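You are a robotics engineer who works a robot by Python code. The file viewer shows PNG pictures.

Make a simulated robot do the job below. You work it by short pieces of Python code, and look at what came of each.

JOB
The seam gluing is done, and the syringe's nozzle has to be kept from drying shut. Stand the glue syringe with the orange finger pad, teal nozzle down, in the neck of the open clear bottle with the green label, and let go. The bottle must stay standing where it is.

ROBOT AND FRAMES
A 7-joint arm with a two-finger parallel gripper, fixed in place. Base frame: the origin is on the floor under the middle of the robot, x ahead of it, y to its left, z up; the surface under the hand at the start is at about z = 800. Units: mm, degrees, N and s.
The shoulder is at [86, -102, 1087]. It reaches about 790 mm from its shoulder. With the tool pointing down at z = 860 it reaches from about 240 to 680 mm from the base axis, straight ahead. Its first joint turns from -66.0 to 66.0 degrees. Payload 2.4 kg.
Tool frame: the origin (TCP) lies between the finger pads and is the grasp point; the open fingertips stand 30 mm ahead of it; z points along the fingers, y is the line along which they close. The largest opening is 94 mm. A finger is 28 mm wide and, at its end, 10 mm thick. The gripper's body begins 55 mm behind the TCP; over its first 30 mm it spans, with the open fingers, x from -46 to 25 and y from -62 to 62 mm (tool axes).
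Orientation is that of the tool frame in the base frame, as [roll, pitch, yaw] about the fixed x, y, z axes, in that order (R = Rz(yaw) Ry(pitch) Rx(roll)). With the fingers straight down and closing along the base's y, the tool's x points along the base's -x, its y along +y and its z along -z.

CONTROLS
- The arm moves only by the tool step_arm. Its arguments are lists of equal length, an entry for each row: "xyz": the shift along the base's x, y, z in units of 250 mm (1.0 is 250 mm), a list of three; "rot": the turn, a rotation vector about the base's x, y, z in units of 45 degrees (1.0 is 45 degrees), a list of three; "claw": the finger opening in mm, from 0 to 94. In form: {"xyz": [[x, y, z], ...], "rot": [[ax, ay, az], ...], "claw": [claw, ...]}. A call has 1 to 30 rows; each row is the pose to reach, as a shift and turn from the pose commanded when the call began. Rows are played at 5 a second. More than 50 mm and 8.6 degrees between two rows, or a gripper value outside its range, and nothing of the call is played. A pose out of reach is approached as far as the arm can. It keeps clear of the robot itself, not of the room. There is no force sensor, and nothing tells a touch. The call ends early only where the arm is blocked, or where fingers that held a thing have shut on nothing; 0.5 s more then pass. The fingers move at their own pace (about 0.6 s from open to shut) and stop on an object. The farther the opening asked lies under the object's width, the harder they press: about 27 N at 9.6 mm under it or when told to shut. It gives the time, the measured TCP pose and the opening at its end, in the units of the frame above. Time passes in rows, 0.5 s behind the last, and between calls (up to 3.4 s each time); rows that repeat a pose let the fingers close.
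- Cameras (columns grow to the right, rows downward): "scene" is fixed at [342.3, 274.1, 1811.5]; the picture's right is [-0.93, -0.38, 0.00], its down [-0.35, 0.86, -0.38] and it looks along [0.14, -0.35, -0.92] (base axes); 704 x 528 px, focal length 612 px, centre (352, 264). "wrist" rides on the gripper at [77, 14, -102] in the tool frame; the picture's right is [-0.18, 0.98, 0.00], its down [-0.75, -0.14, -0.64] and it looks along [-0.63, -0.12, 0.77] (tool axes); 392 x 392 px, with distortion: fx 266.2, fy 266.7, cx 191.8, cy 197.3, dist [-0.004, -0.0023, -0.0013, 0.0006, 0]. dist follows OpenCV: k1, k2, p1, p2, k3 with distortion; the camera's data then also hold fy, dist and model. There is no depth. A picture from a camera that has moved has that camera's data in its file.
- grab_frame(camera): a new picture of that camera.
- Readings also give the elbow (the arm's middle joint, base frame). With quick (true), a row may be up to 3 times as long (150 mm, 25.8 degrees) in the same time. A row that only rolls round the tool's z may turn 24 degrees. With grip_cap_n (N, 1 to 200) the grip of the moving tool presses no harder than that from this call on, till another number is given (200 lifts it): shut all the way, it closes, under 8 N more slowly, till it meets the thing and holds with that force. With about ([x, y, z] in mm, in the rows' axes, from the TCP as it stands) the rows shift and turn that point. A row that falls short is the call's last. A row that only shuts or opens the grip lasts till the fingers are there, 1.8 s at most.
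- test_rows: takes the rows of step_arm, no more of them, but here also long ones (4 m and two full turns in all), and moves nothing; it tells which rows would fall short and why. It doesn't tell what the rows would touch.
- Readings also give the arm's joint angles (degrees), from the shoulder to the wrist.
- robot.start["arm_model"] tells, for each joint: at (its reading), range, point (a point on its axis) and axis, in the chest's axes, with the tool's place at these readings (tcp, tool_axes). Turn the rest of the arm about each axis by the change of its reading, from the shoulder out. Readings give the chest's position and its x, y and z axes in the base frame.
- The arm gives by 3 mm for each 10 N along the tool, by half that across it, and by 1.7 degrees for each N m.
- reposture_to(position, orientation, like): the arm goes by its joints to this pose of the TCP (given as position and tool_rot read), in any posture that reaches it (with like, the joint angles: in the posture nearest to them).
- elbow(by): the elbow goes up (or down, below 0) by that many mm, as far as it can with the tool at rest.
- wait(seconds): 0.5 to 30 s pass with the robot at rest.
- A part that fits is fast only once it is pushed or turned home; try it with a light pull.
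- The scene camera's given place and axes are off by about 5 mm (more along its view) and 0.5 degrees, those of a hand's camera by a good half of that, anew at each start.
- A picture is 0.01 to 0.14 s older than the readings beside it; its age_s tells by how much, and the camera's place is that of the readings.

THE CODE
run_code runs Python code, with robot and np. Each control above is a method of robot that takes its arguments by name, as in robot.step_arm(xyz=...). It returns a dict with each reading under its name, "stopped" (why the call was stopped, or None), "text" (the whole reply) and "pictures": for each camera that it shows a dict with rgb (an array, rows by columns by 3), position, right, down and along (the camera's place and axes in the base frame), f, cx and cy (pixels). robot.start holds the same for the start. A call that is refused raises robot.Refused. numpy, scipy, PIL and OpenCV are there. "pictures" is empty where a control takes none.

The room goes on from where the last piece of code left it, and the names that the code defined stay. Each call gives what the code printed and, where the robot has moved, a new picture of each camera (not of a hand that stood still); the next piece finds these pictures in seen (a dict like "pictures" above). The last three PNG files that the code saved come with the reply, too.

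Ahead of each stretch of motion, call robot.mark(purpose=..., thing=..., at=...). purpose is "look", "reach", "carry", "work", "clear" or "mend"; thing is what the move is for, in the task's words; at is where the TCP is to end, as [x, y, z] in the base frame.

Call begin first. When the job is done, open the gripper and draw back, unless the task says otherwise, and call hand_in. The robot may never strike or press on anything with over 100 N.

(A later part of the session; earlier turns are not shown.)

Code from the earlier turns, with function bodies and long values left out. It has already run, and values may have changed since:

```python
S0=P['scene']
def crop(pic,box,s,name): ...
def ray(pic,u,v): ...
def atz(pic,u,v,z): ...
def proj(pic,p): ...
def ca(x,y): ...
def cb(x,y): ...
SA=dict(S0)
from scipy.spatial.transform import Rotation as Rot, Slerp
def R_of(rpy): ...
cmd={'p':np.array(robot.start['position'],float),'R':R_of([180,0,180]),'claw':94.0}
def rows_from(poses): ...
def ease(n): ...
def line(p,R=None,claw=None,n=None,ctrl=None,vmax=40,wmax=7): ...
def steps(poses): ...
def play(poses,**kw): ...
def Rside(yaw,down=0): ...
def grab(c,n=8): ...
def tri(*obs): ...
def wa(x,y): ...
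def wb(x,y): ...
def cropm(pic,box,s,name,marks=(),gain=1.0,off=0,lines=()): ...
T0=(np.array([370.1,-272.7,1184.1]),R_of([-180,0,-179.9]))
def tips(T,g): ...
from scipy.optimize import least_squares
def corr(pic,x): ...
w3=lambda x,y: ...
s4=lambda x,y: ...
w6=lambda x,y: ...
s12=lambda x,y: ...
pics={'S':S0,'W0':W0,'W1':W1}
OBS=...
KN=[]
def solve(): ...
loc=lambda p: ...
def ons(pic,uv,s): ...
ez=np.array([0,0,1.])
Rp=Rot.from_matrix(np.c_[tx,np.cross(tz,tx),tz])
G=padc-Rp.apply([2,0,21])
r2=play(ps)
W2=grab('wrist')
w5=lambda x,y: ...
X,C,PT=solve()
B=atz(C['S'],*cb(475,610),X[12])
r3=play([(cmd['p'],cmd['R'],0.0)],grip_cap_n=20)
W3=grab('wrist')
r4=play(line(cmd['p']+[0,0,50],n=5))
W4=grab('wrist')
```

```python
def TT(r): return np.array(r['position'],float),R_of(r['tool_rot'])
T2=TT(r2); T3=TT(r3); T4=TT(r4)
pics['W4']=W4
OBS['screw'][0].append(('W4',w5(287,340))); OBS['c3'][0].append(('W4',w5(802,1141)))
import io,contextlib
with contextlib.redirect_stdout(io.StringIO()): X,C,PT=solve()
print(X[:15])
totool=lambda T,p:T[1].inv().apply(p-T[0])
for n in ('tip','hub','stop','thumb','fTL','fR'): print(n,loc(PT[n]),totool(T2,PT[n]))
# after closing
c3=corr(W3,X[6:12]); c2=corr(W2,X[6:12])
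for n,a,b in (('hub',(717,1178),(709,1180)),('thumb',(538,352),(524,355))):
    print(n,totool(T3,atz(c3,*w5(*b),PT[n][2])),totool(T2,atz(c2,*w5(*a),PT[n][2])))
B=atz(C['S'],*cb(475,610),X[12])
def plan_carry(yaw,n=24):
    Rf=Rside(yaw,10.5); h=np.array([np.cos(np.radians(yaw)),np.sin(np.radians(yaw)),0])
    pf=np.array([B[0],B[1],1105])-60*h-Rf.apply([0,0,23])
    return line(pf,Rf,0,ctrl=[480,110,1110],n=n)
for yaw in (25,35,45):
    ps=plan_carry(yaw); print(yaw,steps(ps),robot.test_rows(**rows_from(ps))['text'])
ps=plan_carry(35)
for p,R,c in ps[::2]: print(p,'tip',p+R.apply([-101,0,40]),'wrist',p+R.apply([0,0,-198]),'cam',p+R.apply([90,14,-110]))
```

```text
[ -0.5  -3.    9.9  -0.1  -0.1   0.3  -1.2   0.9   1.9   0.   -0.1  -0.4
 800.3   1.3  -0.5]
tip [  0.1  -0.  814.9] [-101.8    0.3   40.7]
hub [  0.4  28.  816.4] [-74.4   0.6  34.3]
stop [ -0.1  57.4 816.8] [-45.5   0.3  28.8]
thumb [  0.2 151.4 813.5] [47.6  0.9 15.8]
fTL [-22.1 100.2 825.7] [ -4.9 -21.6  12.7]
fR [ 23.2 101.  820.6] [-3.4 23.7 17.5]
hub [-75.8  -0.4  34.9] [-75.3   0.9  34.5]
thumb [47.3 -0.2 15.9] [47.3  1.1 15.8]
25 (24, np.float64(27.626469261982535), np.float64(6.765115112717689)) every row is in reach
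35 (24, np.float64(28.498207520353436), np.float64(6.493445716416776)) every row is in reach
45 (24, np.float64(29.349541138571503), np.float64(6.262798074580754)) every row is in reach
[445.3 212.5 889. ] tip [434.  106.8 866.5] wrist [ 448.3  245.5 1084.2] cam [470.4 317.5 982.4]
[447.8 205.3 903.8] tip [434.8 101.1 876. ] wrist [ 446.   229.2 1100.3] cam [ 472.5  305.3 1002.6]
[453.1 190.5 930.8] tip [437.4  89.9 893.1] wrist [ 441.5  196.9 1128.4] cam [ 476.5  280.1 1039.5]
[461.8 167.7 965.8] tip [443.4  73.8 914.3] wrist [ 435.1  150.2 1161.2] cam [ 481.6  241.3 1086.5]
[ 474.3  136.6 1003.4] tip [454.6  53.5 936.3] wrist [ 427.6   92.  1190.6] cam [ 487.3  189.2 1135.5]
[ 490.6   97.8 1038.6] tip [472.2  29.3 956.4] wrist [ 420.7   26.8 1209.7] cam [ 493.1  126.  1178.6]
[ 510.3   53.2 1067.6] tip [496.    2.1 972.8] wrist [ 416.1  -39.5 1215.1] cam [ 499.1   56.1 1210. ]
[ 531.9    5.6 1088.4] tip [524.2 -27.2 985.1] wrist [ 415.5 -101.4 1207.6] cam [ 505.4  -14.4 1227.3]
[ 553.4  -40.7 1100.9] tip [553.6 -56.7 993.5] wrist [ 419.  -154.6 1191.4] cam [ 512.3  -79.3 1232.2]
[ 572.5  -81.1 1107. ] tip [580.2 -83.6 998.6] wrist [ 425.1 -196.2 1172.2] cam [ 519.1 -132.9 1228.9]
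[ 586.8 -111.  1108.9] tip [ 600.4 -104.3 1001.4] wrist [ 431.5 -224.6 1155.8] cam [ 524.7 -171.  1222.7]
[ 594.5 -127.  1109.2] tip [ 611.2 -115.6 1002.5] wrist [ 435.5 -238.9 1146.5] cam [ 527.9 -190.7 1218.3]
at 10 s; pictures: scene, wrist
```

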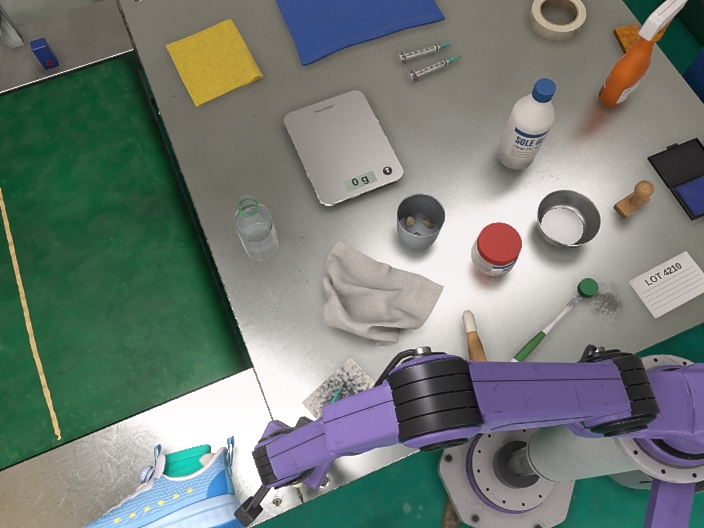

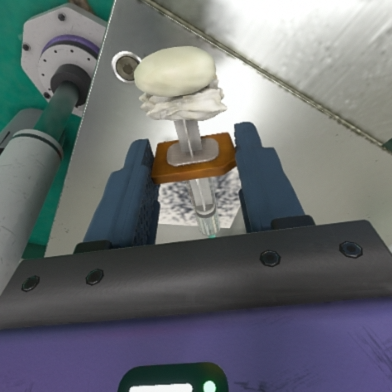

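```python
yaw=35
Rf=Rside(yaw,9.5); h=np.array([np.cos(np.radians(yaw)),np.sin(np.radians(yaw)),0]); rt=Rf.apply([0,1,0])
pf=np.array([B[0],B[1],1105])-66*h-18*rt-Rf.apply([0,0,23.8])
ps=line(pf,Rf,0,ctrl=[475,120,1105],n=24)
print(steps(ps)); t=robot.test_rows(**rows_from(ps))['text']; print(t)
assert 'every row' in t
robot.mark(purpose='carry',thing='glue syringe with the orange finger pad',at=pf.round(1).tolist())
r5=play(ps)
W5=grab('wrist'); S5=grab('scene')
crop(W5,(70,0,330,260),5,'a.png')
crop(W5,(180,160,270,250),12,'b.png')
crop(S5,(210,90,360,280),6,'c.png')
```

```text
(24, np.float64(27.60735666503116), np.float64(6.54828903933234))
every row is in reach
time_s: 15.4
position: [578.4, -117.2, 1110.3]
tool_rot: [-179.7, -80.5, 34.6]
finger_gap: 45.2
joint angles: [49.7, -28.8, 33.2, 112.4, 114.0, 63.4, 31.6]
elbow: [256.5, -163.6, 1348.6]
joints allow a turn about the tool's z of: [140.0, -200.0]
chest position: [0.2, 0.2, 1119.1]
chest axes: [[1.0, 0.0, 0.0], [0.0, 1.0, 0.0], [0.0, 0.0, 1.0]]
stopped None
at 15 s; pictures: scene, wrist, a.png, b.png, c.png
```

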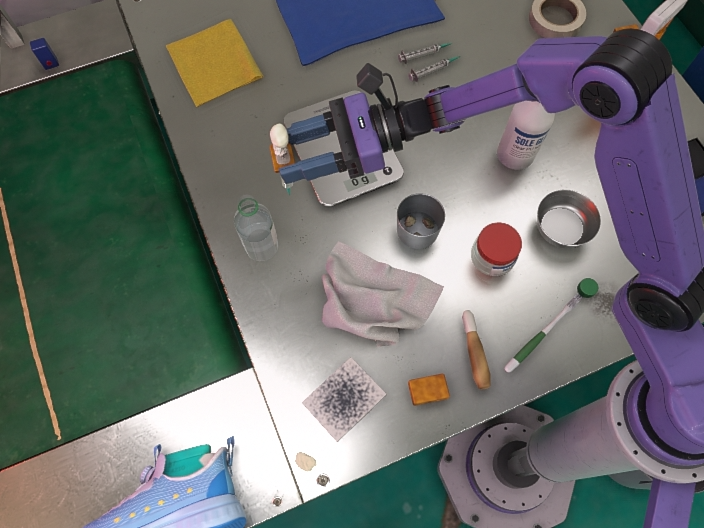

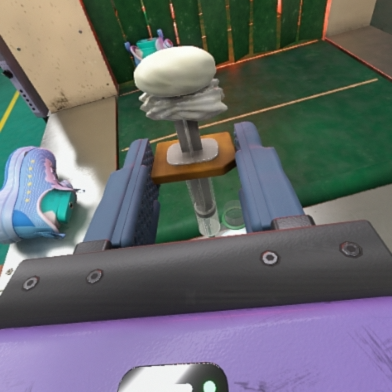

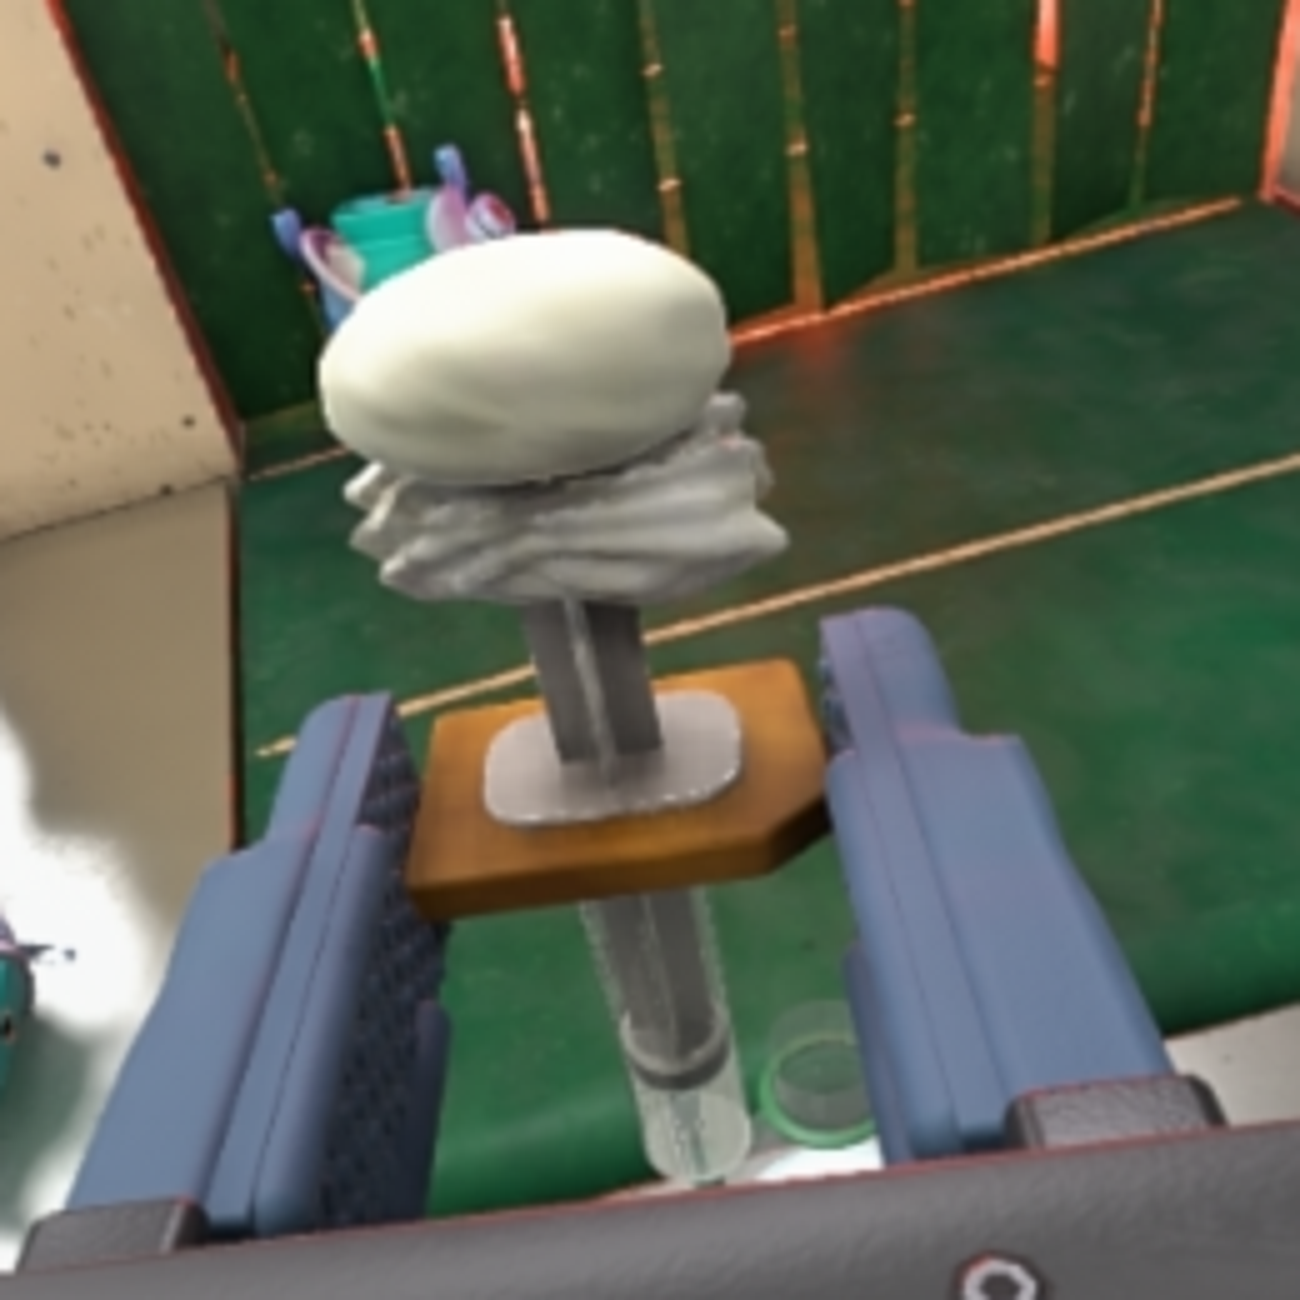

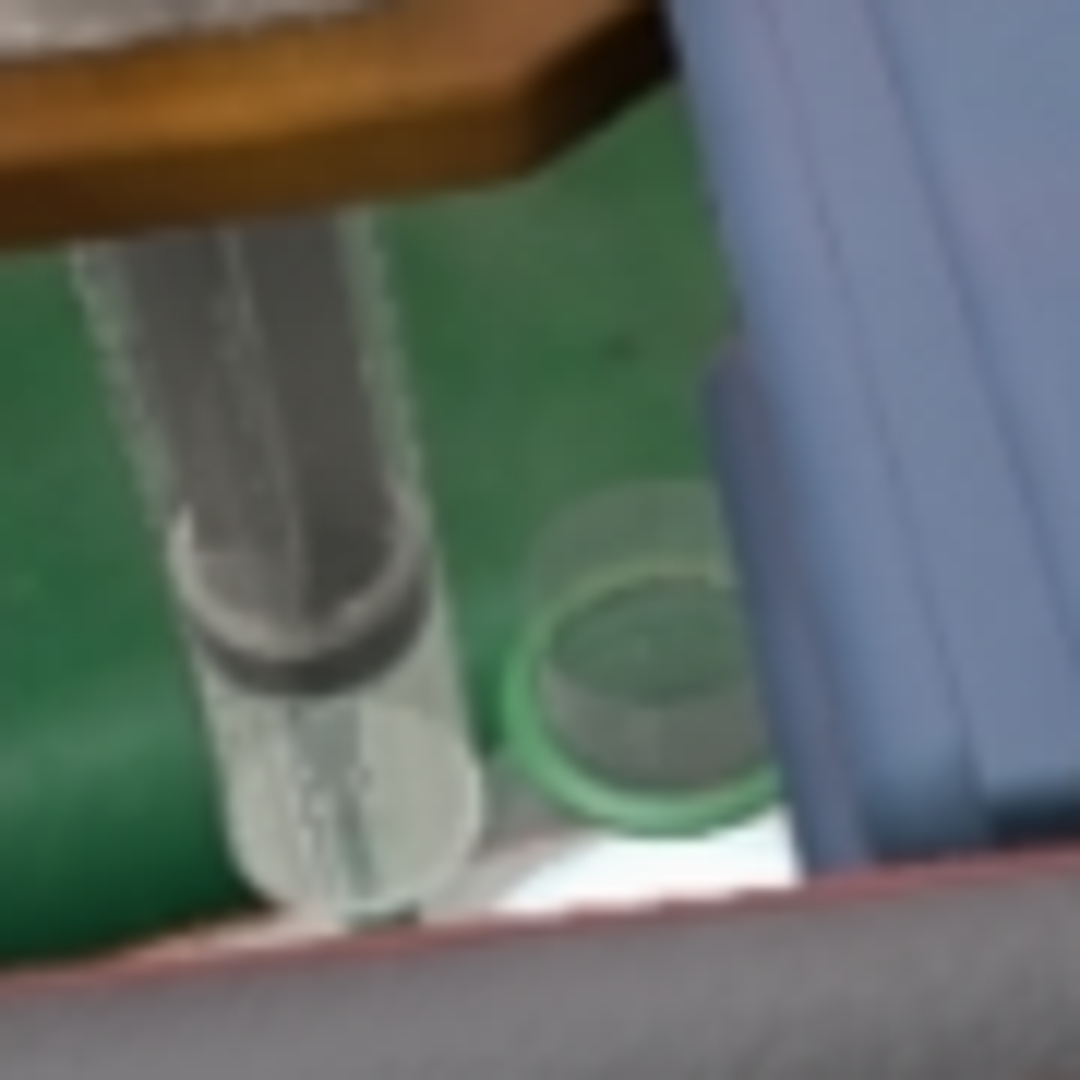

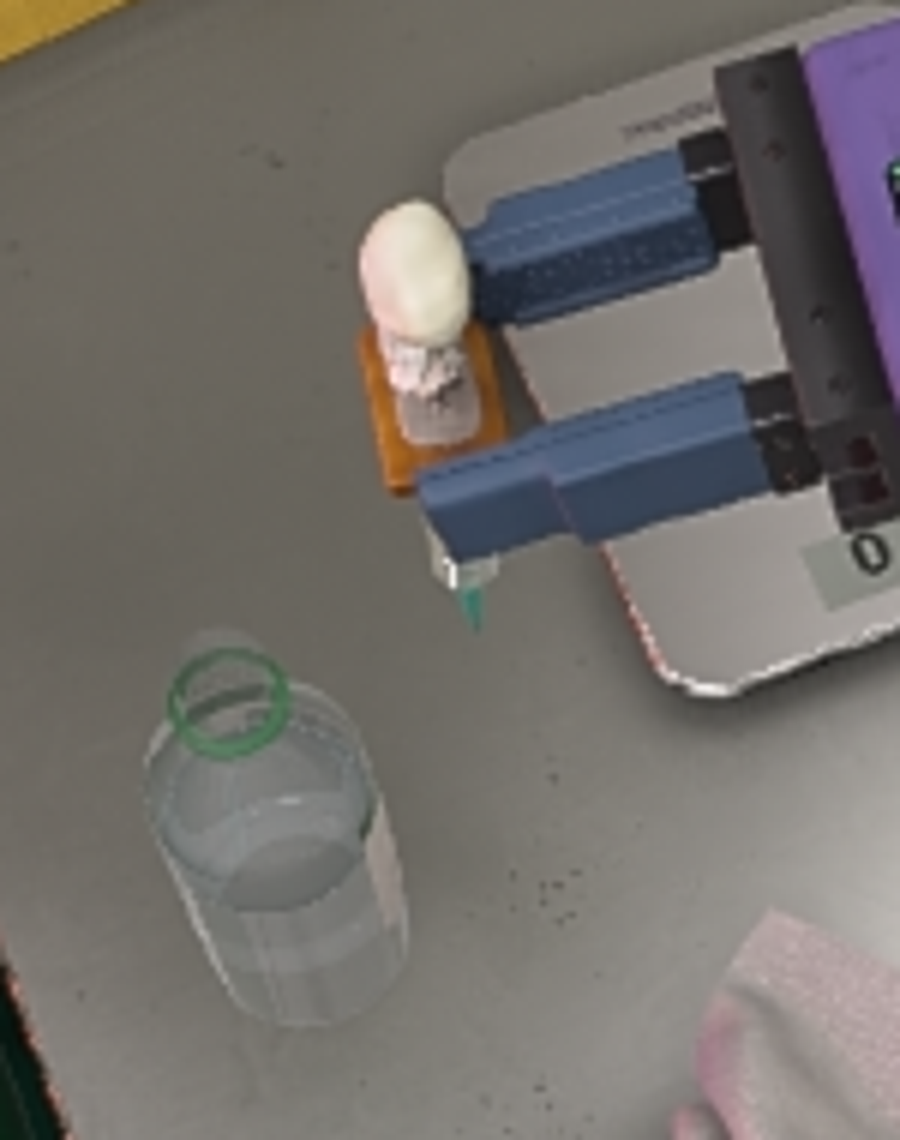

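```python
T5=TT(r5); pics['W5']=W5
w12=lambda x,y:(180+x/12-.5,160+y/12-.5)
s6=lambda x,y:(210+x/6-.5,90+y/6-.5)
sb=lambda x,y:(220+x/12-.5,185+y/12-.5)
print(sb(337,267),cb(343,245),s6(229,703))
OBS['ring']=([('S',sb(337,267)),('W5',w12(662,695))],None)
with contextlib.redirect_stdout(io.StringIO()): X,C,PT=solve()
print(X[:15],PT['ring'],tri((C['S'],sb(337,267)),(C['W5'],w12(662,695))))
tipT=np.array([-101.8,-.4,40.7]); thT=np.array([47.4,-.2,15.9])
tw=lambda T,p:T[0]+T[1].apply(p)
print('tip',tw(T5,tipT),proj(C['S'],tw(T5,tipT)),s6(478,634),'thumb',tw(T5,thT),proj(C['S'],tw(T5,thT)),s6(415,273))
print(totool(T5,tri((C['S'],s6(415,273)),(C['W5'],w5(524,355)))[0]),totool(T5,tri((C['S'],s6(469,590)),(C['W5'],w5(709,1180)))[0]))
th=np.linspace(0,2*np.pi,60)
def circ(pic,c,r): return proj(pic,np.array(c)+r*np.c_[np.cos(th),np.sin(th),0*th])
rg=PT['ring']
cropm(W5,(210,190,260,240),20,'a.png',gain=2.5,off=40,lines=[circ(C['W5'],rg,15),circ(C['W5'],rg+[0,0,15],12)])
cropm(SA,(225,185,275,235),20,'b.png',gain=4,off=80,lines=[circ(C['S'],rg,15),circ(C['S'],rg+[0,0,15],12)])
cropm(S5,(230,110,330,270),7,'c.png',marks=[proj(C['S'],tw(T5,p)) for p in (tipT,thT,[14,-23,30],[-14,-33,30],[14,-33,30])],lines=[circ(C['S'],[rg[0],rg[1],802],29)])
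```

```text
(247.58333333333334, 206.75) (247.61111111111111, 206.72222222222223) (247.66666666666666, 206.66666666666669)
[ -0.2  -2.5  11.1  -0.1  -0.1   0.3  -1.2   0.9   2.4   0.1  -0.1  -0.4
 800.    1.1  -0.5] [664.9 -82.4 953. ] (array([664.9, -82.4, 952.9]), [array([ 0.2, -0.1,  0.1]), array([-0.,  0., -0.])])
tip [ 597.3 -103.4 1003.2] [289.6 194.4] (289.1666666666667, 195.16666666666669) thumb [ 597.6 -103.6 1154.4] [277.5 135.7] (278.6666666666667, 135.0)
[46.9 -0.3 14.1] [-79.9  -1.3  38.1]
at 15 s; pictures: a.png, b.png, c.png
```

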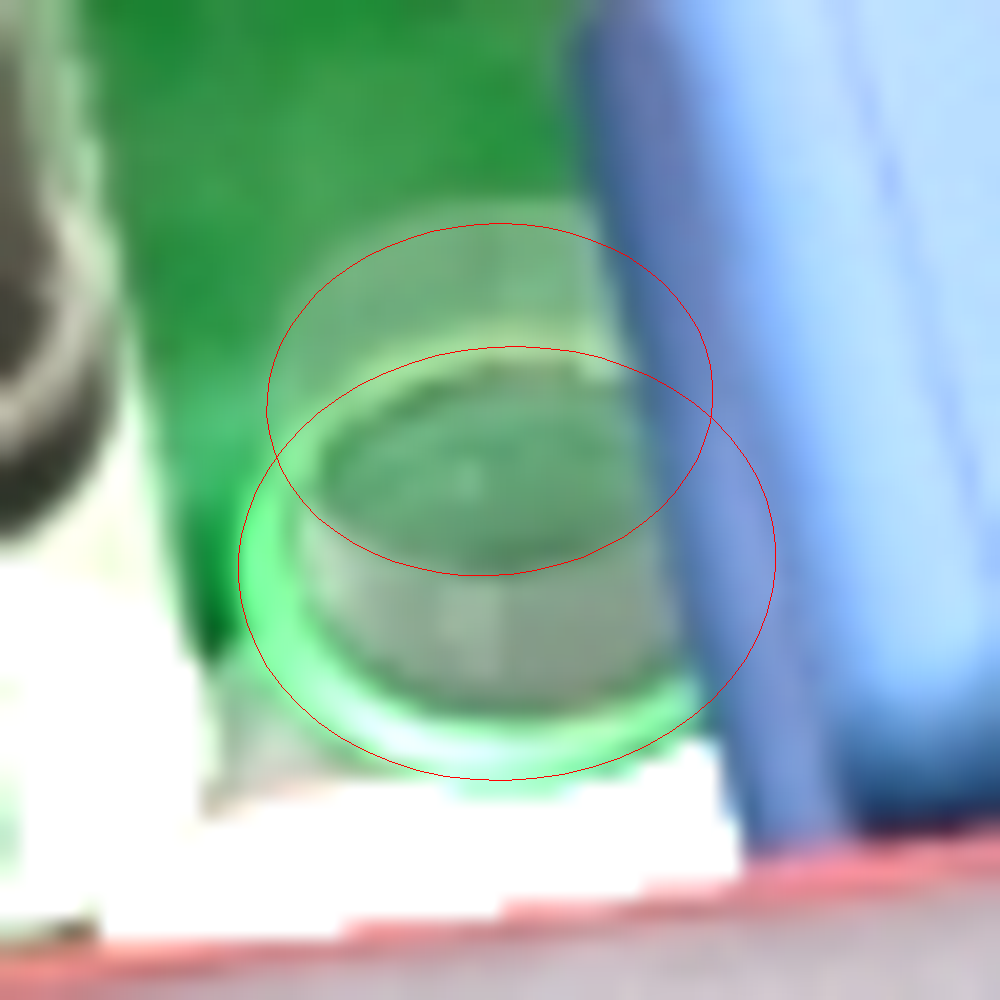

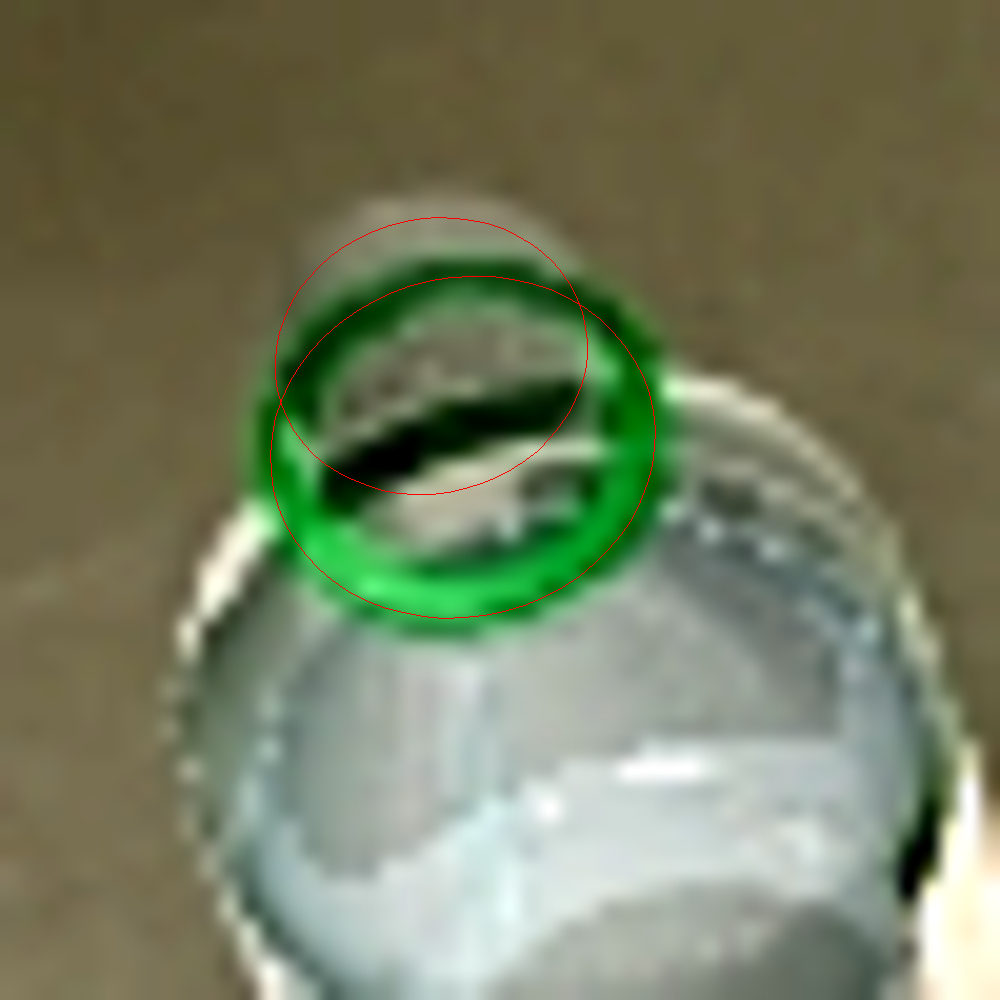

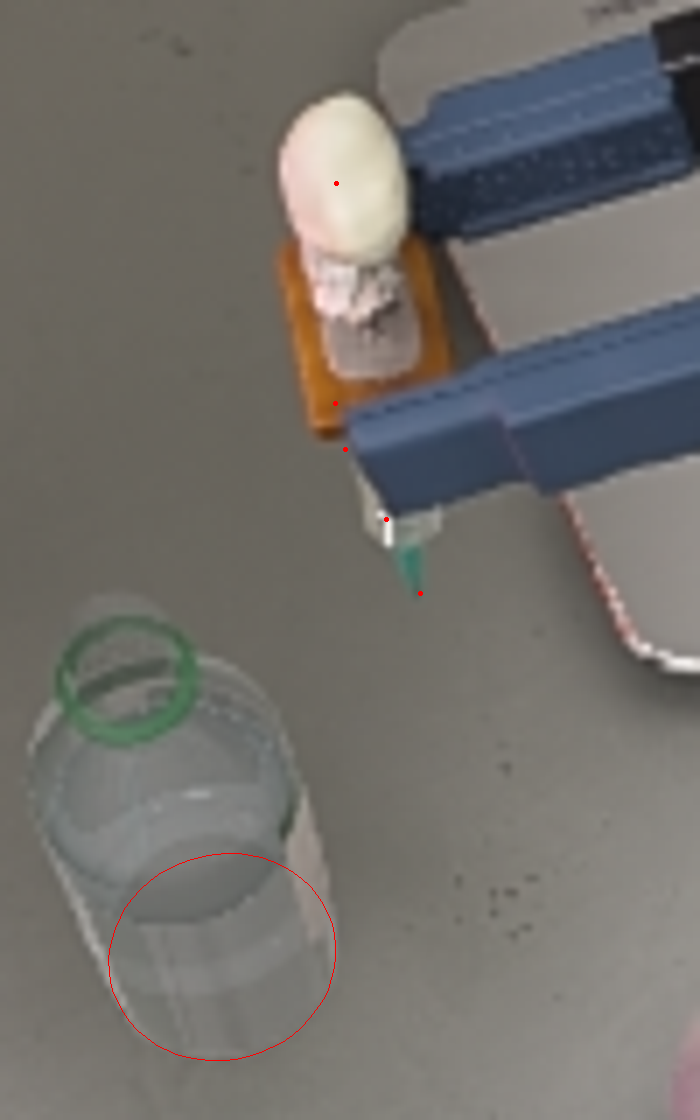

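```python
cropm(S5,(260,85,370,205),10,'a.png',gain=1.5,marks=[proj(C['S'],tw(T5,p)) for p in ([13.5,-23.1,30],[13.5,-23.1,0],[13.5,-23.1,-30],[13.5,23.1,0],[13.5,23.1,-30],[-13.5,23.1,0],[-13.5,23.1,-30])])
cropm(W5,(0,225,392,305),4,'b.png')
# screws on the gripper's body, seen by both cameras
for a,b in (((30,283),(838,383)),((94.5,276),(819,313)),((269,257.5),(775,152)),((349.5,249),(760,83))):
    p,res=tri((C['W5'],a),(C['S'],s6(*b))); print(totool(T5,p),T5[1].inv().apply(res[0]))
    o,d=ray(C['W5'],*a); o=totool(T5,o); d=T5[1].inv().apply(d); q=o+d*(25-o[0])/d[0]; print('   ',q,np.array(s6(*b))-proj(C['S'],tw(T5,q)))
```

```text
[ 23.2 -38.8 -63.8] [0.  0.  0.1]
    [ 25. -37. -65.] [0.  2.3]
[ 23.4 -21.2 -63.8] [0. 0. 0.]
    [ 25.  -20.2 -64.9] [-0.1  1.7]
[ 23.6  20.6 -63.9] [0. 0. 0.]
    [ 25.   20.4 -64.9] [-0.4  0.9]
[ 25.   37.1 -64.9] [-0. -0. -0.]
    [ 25.   37.1 -65. ] [-0.2 -0.2]
at 15 s; pictures: a.png, b.png
```

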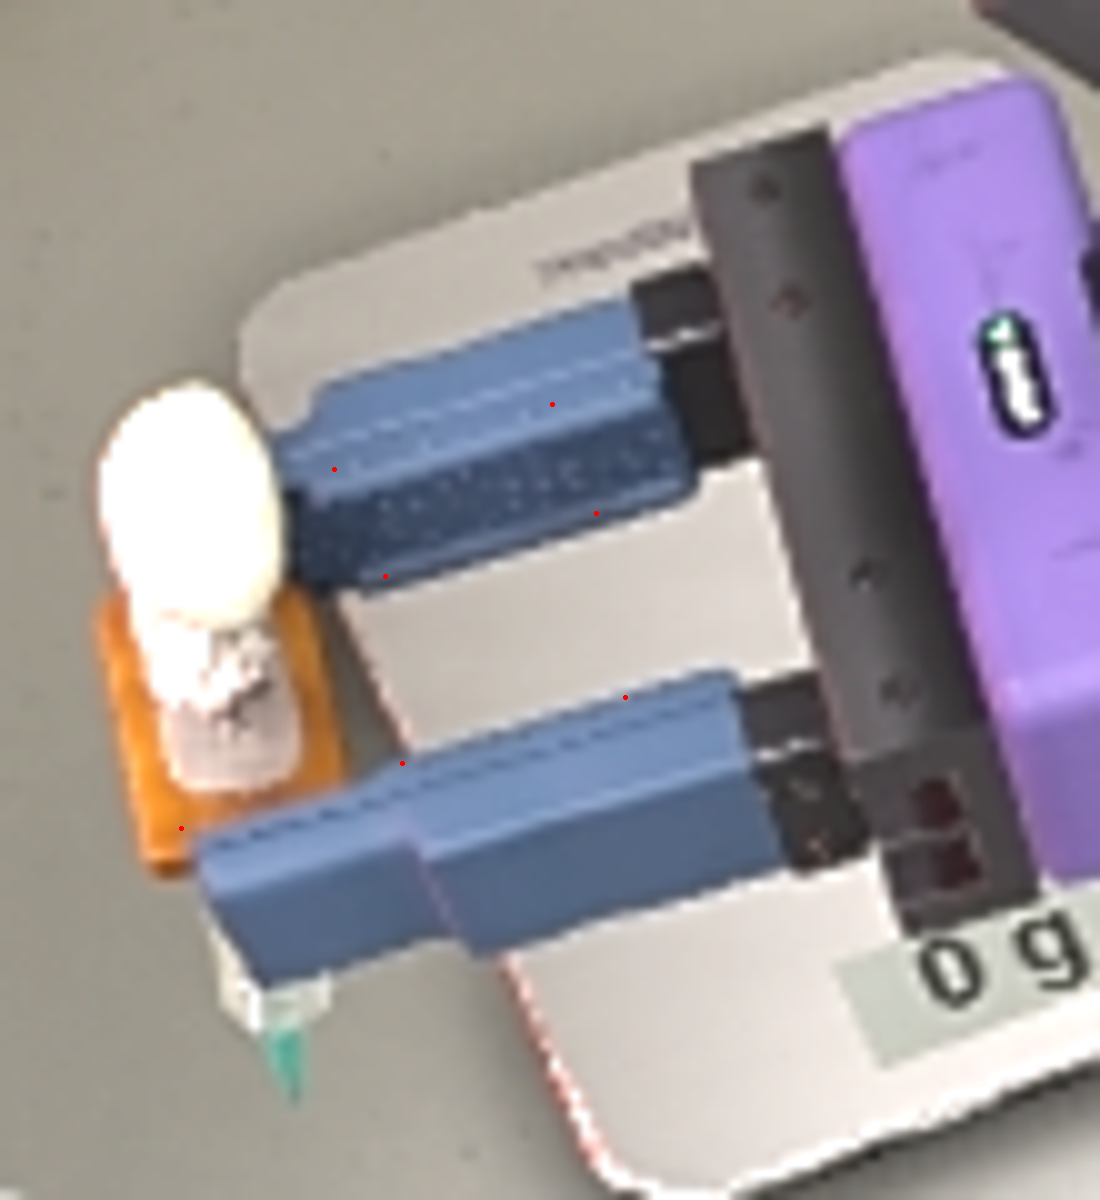

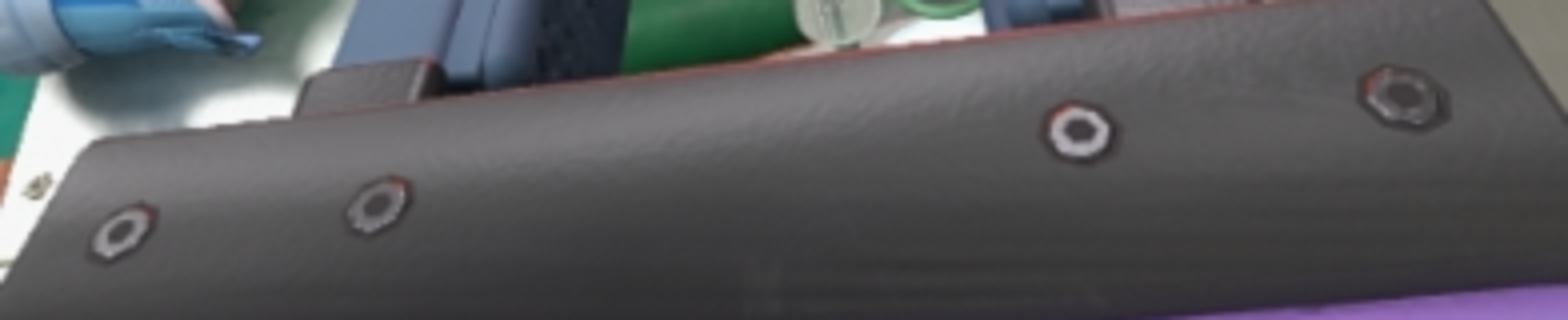

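```python
s10=lambda x,y:(260+x/10-.5,85+y/10-.5)
wq=lambda x,y:(x/4-.5,225+y/4-.5)
SCR=[(wq(121,231),s10(897,689)),(wq(378,205),s10(866,574)),(wq(1079,131),s10(790,301)),(wq(1403,96),s10(765,189))]
HELD={'tip':[('S',s10(296,1105))],'thumb':[('S',s10(191,505)),('W5',w5(524,355))]}
def solve2():
    names=list(OBS); wk=[k for k in pics if k!='S']
    x0=np.r_[np.zeros(12),800,0,0,np.zeros(6*len(wk)),np.concatenate([PT[n] for n in names]),[24,-64,21,38,0,0,-1,0]]
    o=15+6*len(wk)
    def cams(x):
        C={'S':corr(S0,x[:6])}
        for i,k in enumerate(wk): C[k]=corr(pics[k],x[6:12]+x[15+6*i:21+6*i])
        return C
    def f(x):
        C=cams(x); e=x[-8:]
        r=[x[:6]/[4,4,7,.4,.4,.4],x[6:12]/[2.2,2.2,4,.25,.25,.25],[(x[12]-800)/4,x[13]/1.0,x[14]/.7,e[4]/1.5],(e[5:]-[0,-1,0])/.5]
        for i in range(len(wk)): r.append(x[15+6*i:21+6*i]/[.5,.5,.5,.15,.15,.15])
        for i,n in enumerate(names):
            p=x[o+3*i:o+3*i+3]
            for k,u in OBS[n][0]: r.append((proj(C[k],p)-u)/(.4 if k=='S' else .5)/(4 if n=='hub' else 1))
            if OBS[n][1]: r.append([(p[2]-x[12]-OBS[n][1][0])/OBS[n][1][1]])
            for k,u in HELD.get(n,[]): r.append((proj(C[k],tw(T5,totool(T2,p)+e[5:]))-u)/.5)
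        for k,T,sx,sy,g,u in KN: r.append((proj(corr(pics[k],x[6:12]),tw(T,[sx*(14+x[14]),sy*(g+x[13])/2,30+e[4]]))-u)/1.0)
        for (a,b),y in zip(SCR,(-e[3],-e[2],e[2],e[3])):
            q=tw(T5,[e[0],y,e[1]]); r+=[(proj(corr(W5,x[6:12]),q)-a)/.6,(proj(C['S'],q)-b)/.6]
        r.append((proj(C['S'],tw(T0,[0,55,29+e[4]]))-s12(292,883))/[.7,1.5])
        r.append((proj(C['S'],tw(T5,[14+x[14],-(45.2+x[13])/2,30+e[4]]))-s10(192,838))/.7)
        return np.concatenate(r)
    s=least_squares(f,x0,loss='soft_l1'); sd=np.sqrt(np.diag(np.linalg.inv(s.jac.T@s.jac)))
    with np.printoptions(precision=2): print(s.cost,s.x[:15],s.x[-8:])
    P2={n:s.x[o+3*i:o+3*i+3] for i,n in enumerate(names)}
    i=names.index('ring'); print('ring',P2['ring'],sd[o+3*i:o+3*i+3])
    return s.x,cams(s.x),P2
X,C,PT=solve2()
H={n:totool(T2,PT[n])+X[-3:] for n in ('tip','thumb','fTL','fT','fR','pBL','pBR','pTL')}
for n in H: print(n,H[n],tw(T5,H[n]))
a=H['thumb']-H['tip']; print(np.degrees(np.arctan2(-a[2],a[0])),np.degrees(np.arctan2(a[1],a[0])))
print('flange',totool(T5,tri((C['S'],s10(222,700)),(C['W5'],w5(613,757)))[0]))
print(cmd['p'],T5[0],(T5[1]*cmd['R'].inv()).as_rotvec(degrees=True))
```

```text
22.716611468212655 [ -1.62  -1.92   9.35  -0.09  -0.03   0.38  -0.6    0.78   1.4    0.01
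  -0.21  -0.36 800.48   1.92  -0.42] [ 23.45 -64.04  21.31  38.85   0.28  -0.24  -1.03  -0.01]
ring [665.4 -82.4 953.4] [1.1 0.8 1.9]
tip [-101.9   -0.7   41.7] [ 597.9 -102.7 1002.9]
thumb [47.8  0.2 14.8] [ 597.  -104.5 1155. ]
fTL [ -4.6 -22.3  12.1] [ 574.7  -92.5 1103.8]
fT [-4.6 14.7 11.7] [ 595.7 -123.1 1103.9]
fR [-3.1 22.8 16.8] [ 604.7 -126.7 1104.4]
pBL [  5.8 -20.5  37.4] [ 597.8  -78.7 1109.9]
pBR [ 5.4 20.4 37.8] [ 621.4 -112.1 1109.4]
pTL [  1.2 -22.5  11.2] [ 574.8  -92.3 1109.6]
10.175289303686025 0.33565737826744846
flange [ 5.3 -0.3 22.8]
[ 579.5 -118.2 1108.9] [ 578.4 -117.2 1110.3] [ 0.   0.  -0.1]
at 15 s; pictures: none, as the robot has not moved
```

```python
tip5=tw(T5,H['tip']); a=tw(T5,H['thumb'])-tip5; a/=np.linalg.norm(a)
dR=Rot.from_rotvec(np.cross(a,ez)); print(dR.as_rotvec(degrees=True))
Rv=dR*cmd['R']; M=PT['ring']+[-.2,0,16]
tipc=cmd['p']+cmd['R'].apply(H['tip']); off=(tipc-tip5)
goal=M+[0,0,-22]+off-Rv.apply(H['tip'])
n=12; ps=[]
sm=lambda t:(lambda u:0.5-0.5*np.cos(np.pi*u))(np.clip(t,0,1))
for i in range(1,n+1):
    sh=sm(i/7); sv=sm((i-3)/9)
    p=cmd['p']+(goal-cmd['p'])*[sh,sh,sv]
    ps.append((p,Rot.from_rotvec(dR.as_rotvec()*sh)*cmd['R'],0.))
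    print(p+ps[-1][1].apply(H['tip'])-off-M)
t=robot.test_rows(**rows_from(ps+[(goal+[0,0,-82],Rv,0)]))['text']; print(t); assert 'every row' in t
robot.mark(purpose='carry',thing='glue syringe into the neck of the clear bottle',at=(goal+[0,0,-79]).round(1).tolist())
r6=play(ps); T6=TT(r6)
W6=grab('wrist'); S6=grab('scene'); c6=corr(W6,X[6:12])
print(tw(T6,H['tip']),tw(T6,H['thumb']))
cropm(W6,(165,170,255,260),12,'a.png',gain=1.8,off=20,lines=[circ(c6,M,12.5)])
cropm(W6,(165,170,255,260),12,'b.png',gain=1.8,off=20)
cropm(S6,(205,125,295,270),8,'c.png',gain=1.5,off=20)
```

```text
[-0.7  0.3  0. ]
[-64.  -19.3  33.4]
[-54.7 -16.5  33.4]
[-41.2 -12.4  33.3]
[-26.2  -7.9  31.6]
[-12.7  -3.8  26.7]
[-3.3 -1.  19.4]
[ 0.   0.  10.4]
[0.  0.  0.8]
[ 0.   0.  -8.2]
[  0.    0.  -15.5]
[  0.    0.  -20.3]
[  0.   0. -22.]
every row is in reach
time_s: 18.1
position: [647.3, -96.4, 1053.2]
tool_rot: [178.1, -80.0, 37.0]
finger_gap: 45.2
joint angles: [42.7, -26.0, 47.7, 98.2, 117.8, 60.9, 29.9]
elbow: [323.0, -158.7, 1296.9]
joints allow a turn about the tool's z of: [140.0, -200.0]
chest position: [0.2, 0.2, 1119.1]
chest axes: [[1.0, 0.0, 0.0], [0.0, 1.0, 0.0], [0.0, 0.0, 1.0]]
stopped None
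[666.4 -82.9 945.6] [ 666.   -83.2 1097.7]
at 18 s; pictures: scene, wrist, a.png, b.png, c.png
```

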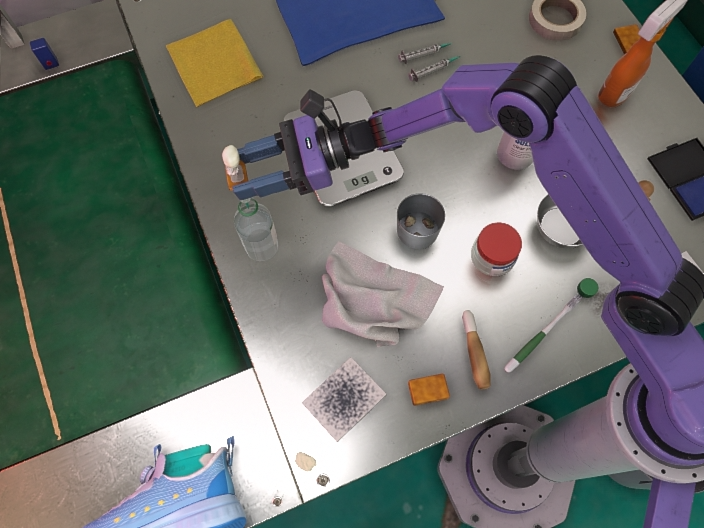

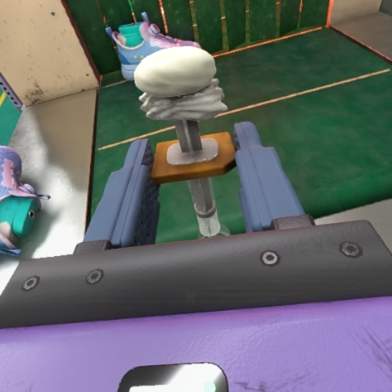

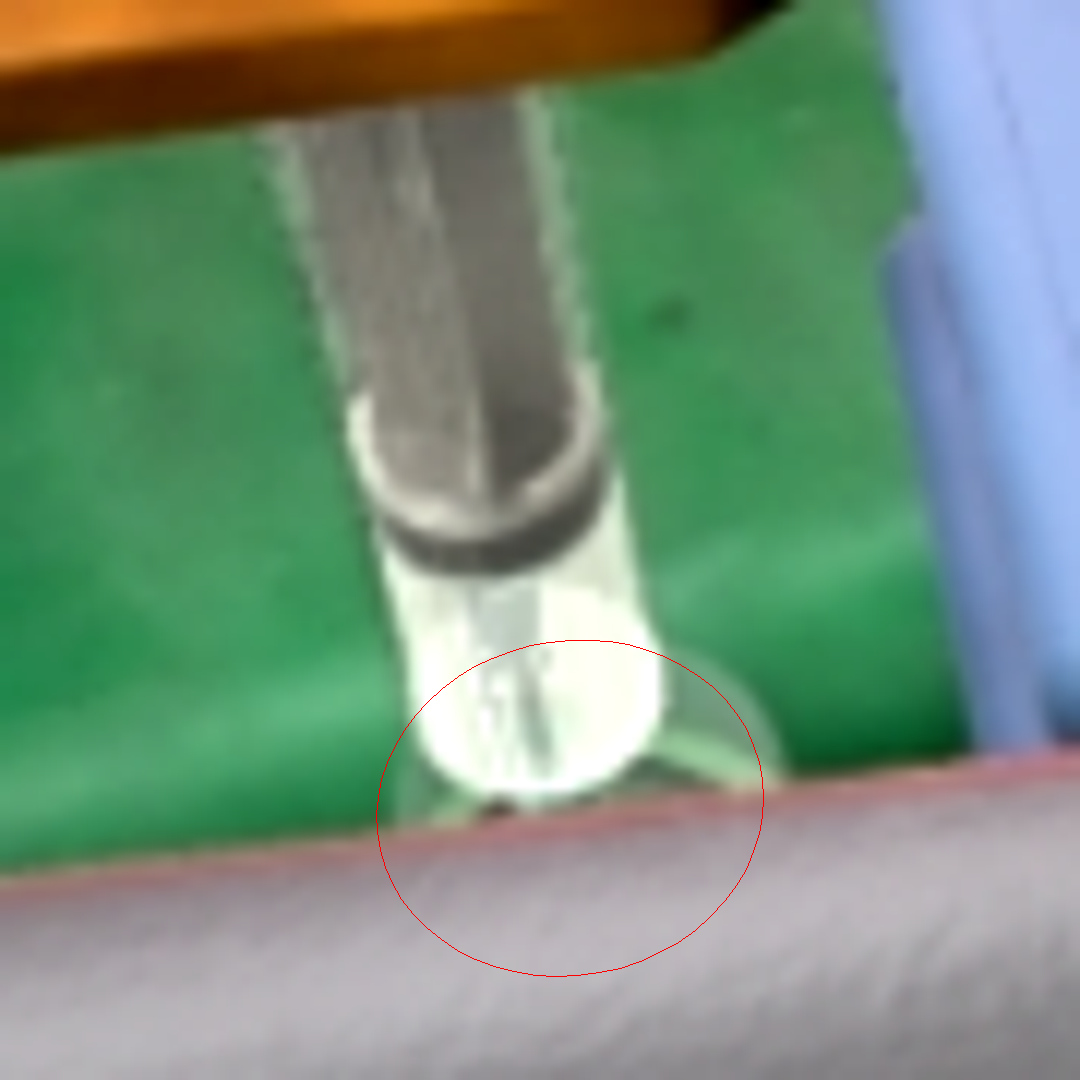

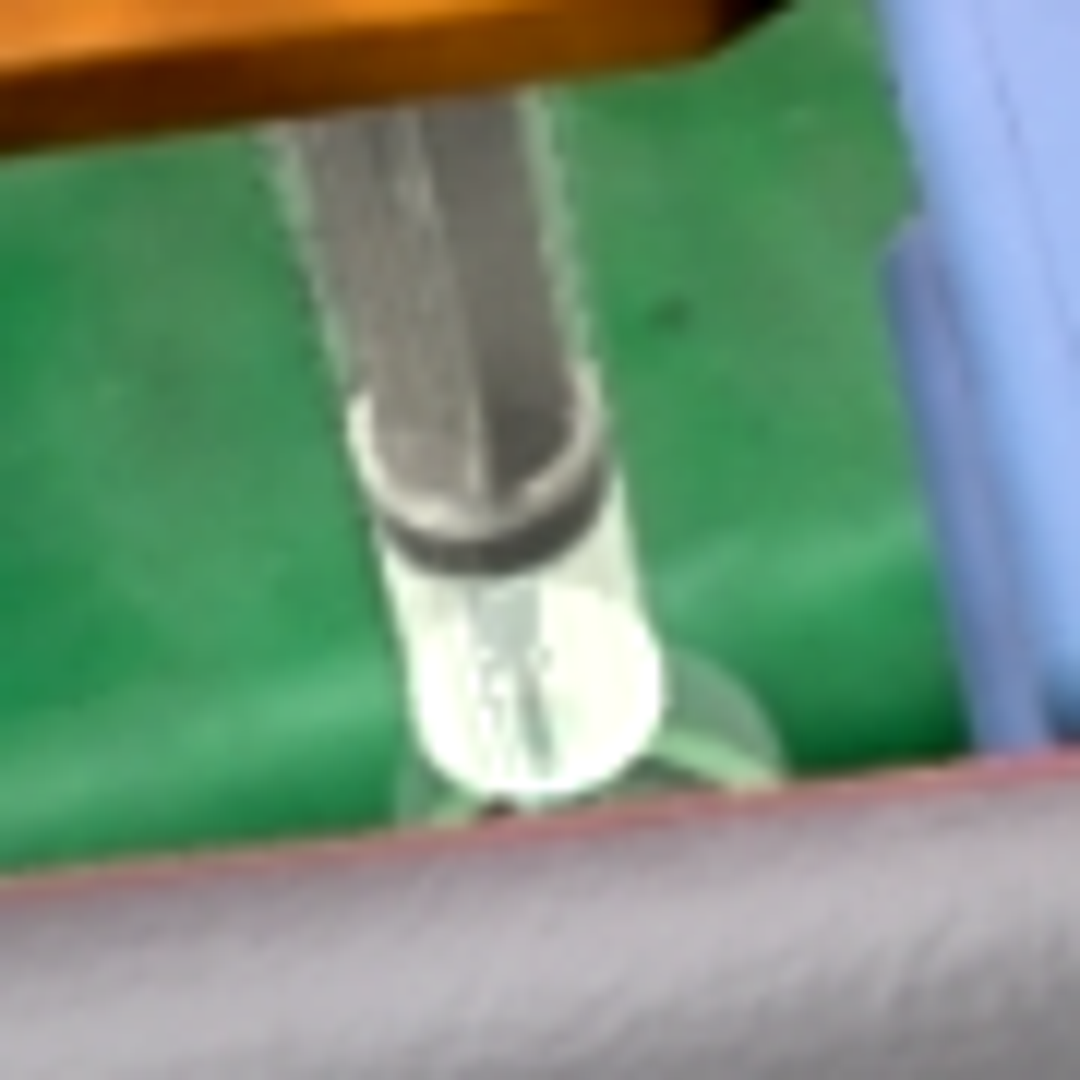

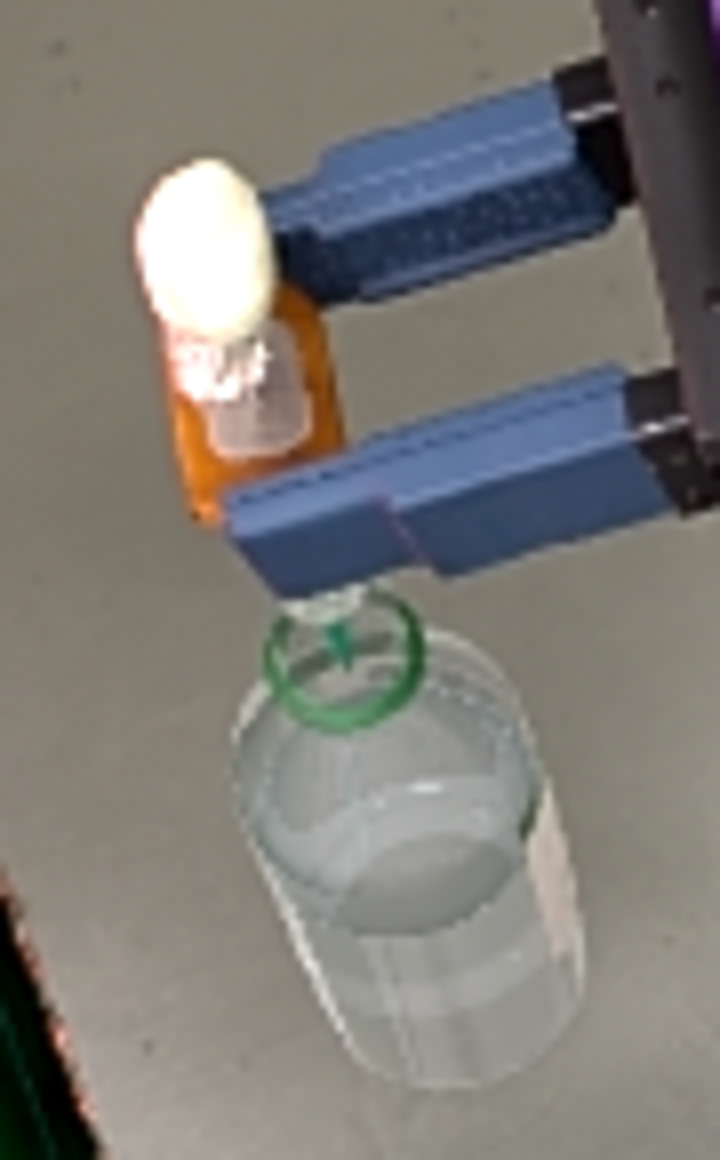

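```python
wc=lambda x,y:(165+x/12-.5,170+y/12-.5)
def onplane(pic,uv,p0,nrm):
    o,d=ray(pic,*uv); return o+d*((p0-o)@nrm)/(d@nrm)
rel=lambda p:np.array([(p-M)@h,(p-M)@rt,p[2]-M[2]])
for n,u in dict(tl=(270,130),tr=(548,92),ml=(349,425),mr=(605,400),bl=(412,700),br=(664,675),bc=(538,690),rl=(395,815),rr=(783,780)).items():
    print(n,rel(onplane(c6,wc(*u),M,h)))
q=np.array([rel(atz(c6,*wc(*u),M[2]))[:2] for u in ((395,815),(402,765),(670,648),(730,680),(765,725),(783,775))])
s=least_squares(lambda x:np.linalg.norm(q-x[:2],axis=1)-x[2],[0,0,12]); print('rim',s.x,s.fun)
s8=lambda x,y:(205+x/8-.5,125+y/8-.5)
print('scene tip',rel(atz(C['S'],*s8(347,673),tw(T6,H['tip'])[2])),'thumb',rel(atz(C['S'],*s8(206,249),tw(T6,H['thumb'])[2])),'ring',rel(atz(C['S'],*s8(344,657),M[2]-16)))
print(rel(tw(T6,H['tip'])),rel(tw(T6,H['thumb'])),cmd['p']-T6[0])
cropm(S6,(230,188,266,224),28,'a.png',gain=2,off=40,lines=[proj(C['S'],M+np.array([[0,0,20],[0,0,-40]]))])
cropm(W6,(185,205,240,245),20,'b.png',gain=1.3,off=10,lines=[proj(c6,np.array([tw(T6,H['tip']),tw(T6,H['thumb'])]))])
```

```text
tl [-0.  -7.1 64.9]
tr [ 0.   6.7 64.8]
ml [-0.  -7.3 41.1]
mr [-0.   6.8 40.4]
bl [-0.  -8.1 13.7]
br [ 0.   7.4 13.2]
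bc [-0.  -0.3 13.2]
rl [ -0.  -11.2   0.8]
rr [-0.  13.8 -0.3]
rim [ 0.1  1.2 12.6] [-0.   0.  -0.   0.1 -0.   0. ]
scene tip [  0.8   1.1 -23.9] thumb [ -0.    1.9 128.3] ring [  0.2   0.4 -16. ]
[  0.6   1.1 -23.9] [  0.2   1.1 128.3] [ 0.2 -0.2  0.6]
at 18 s; pictures: a.png, b.png
```

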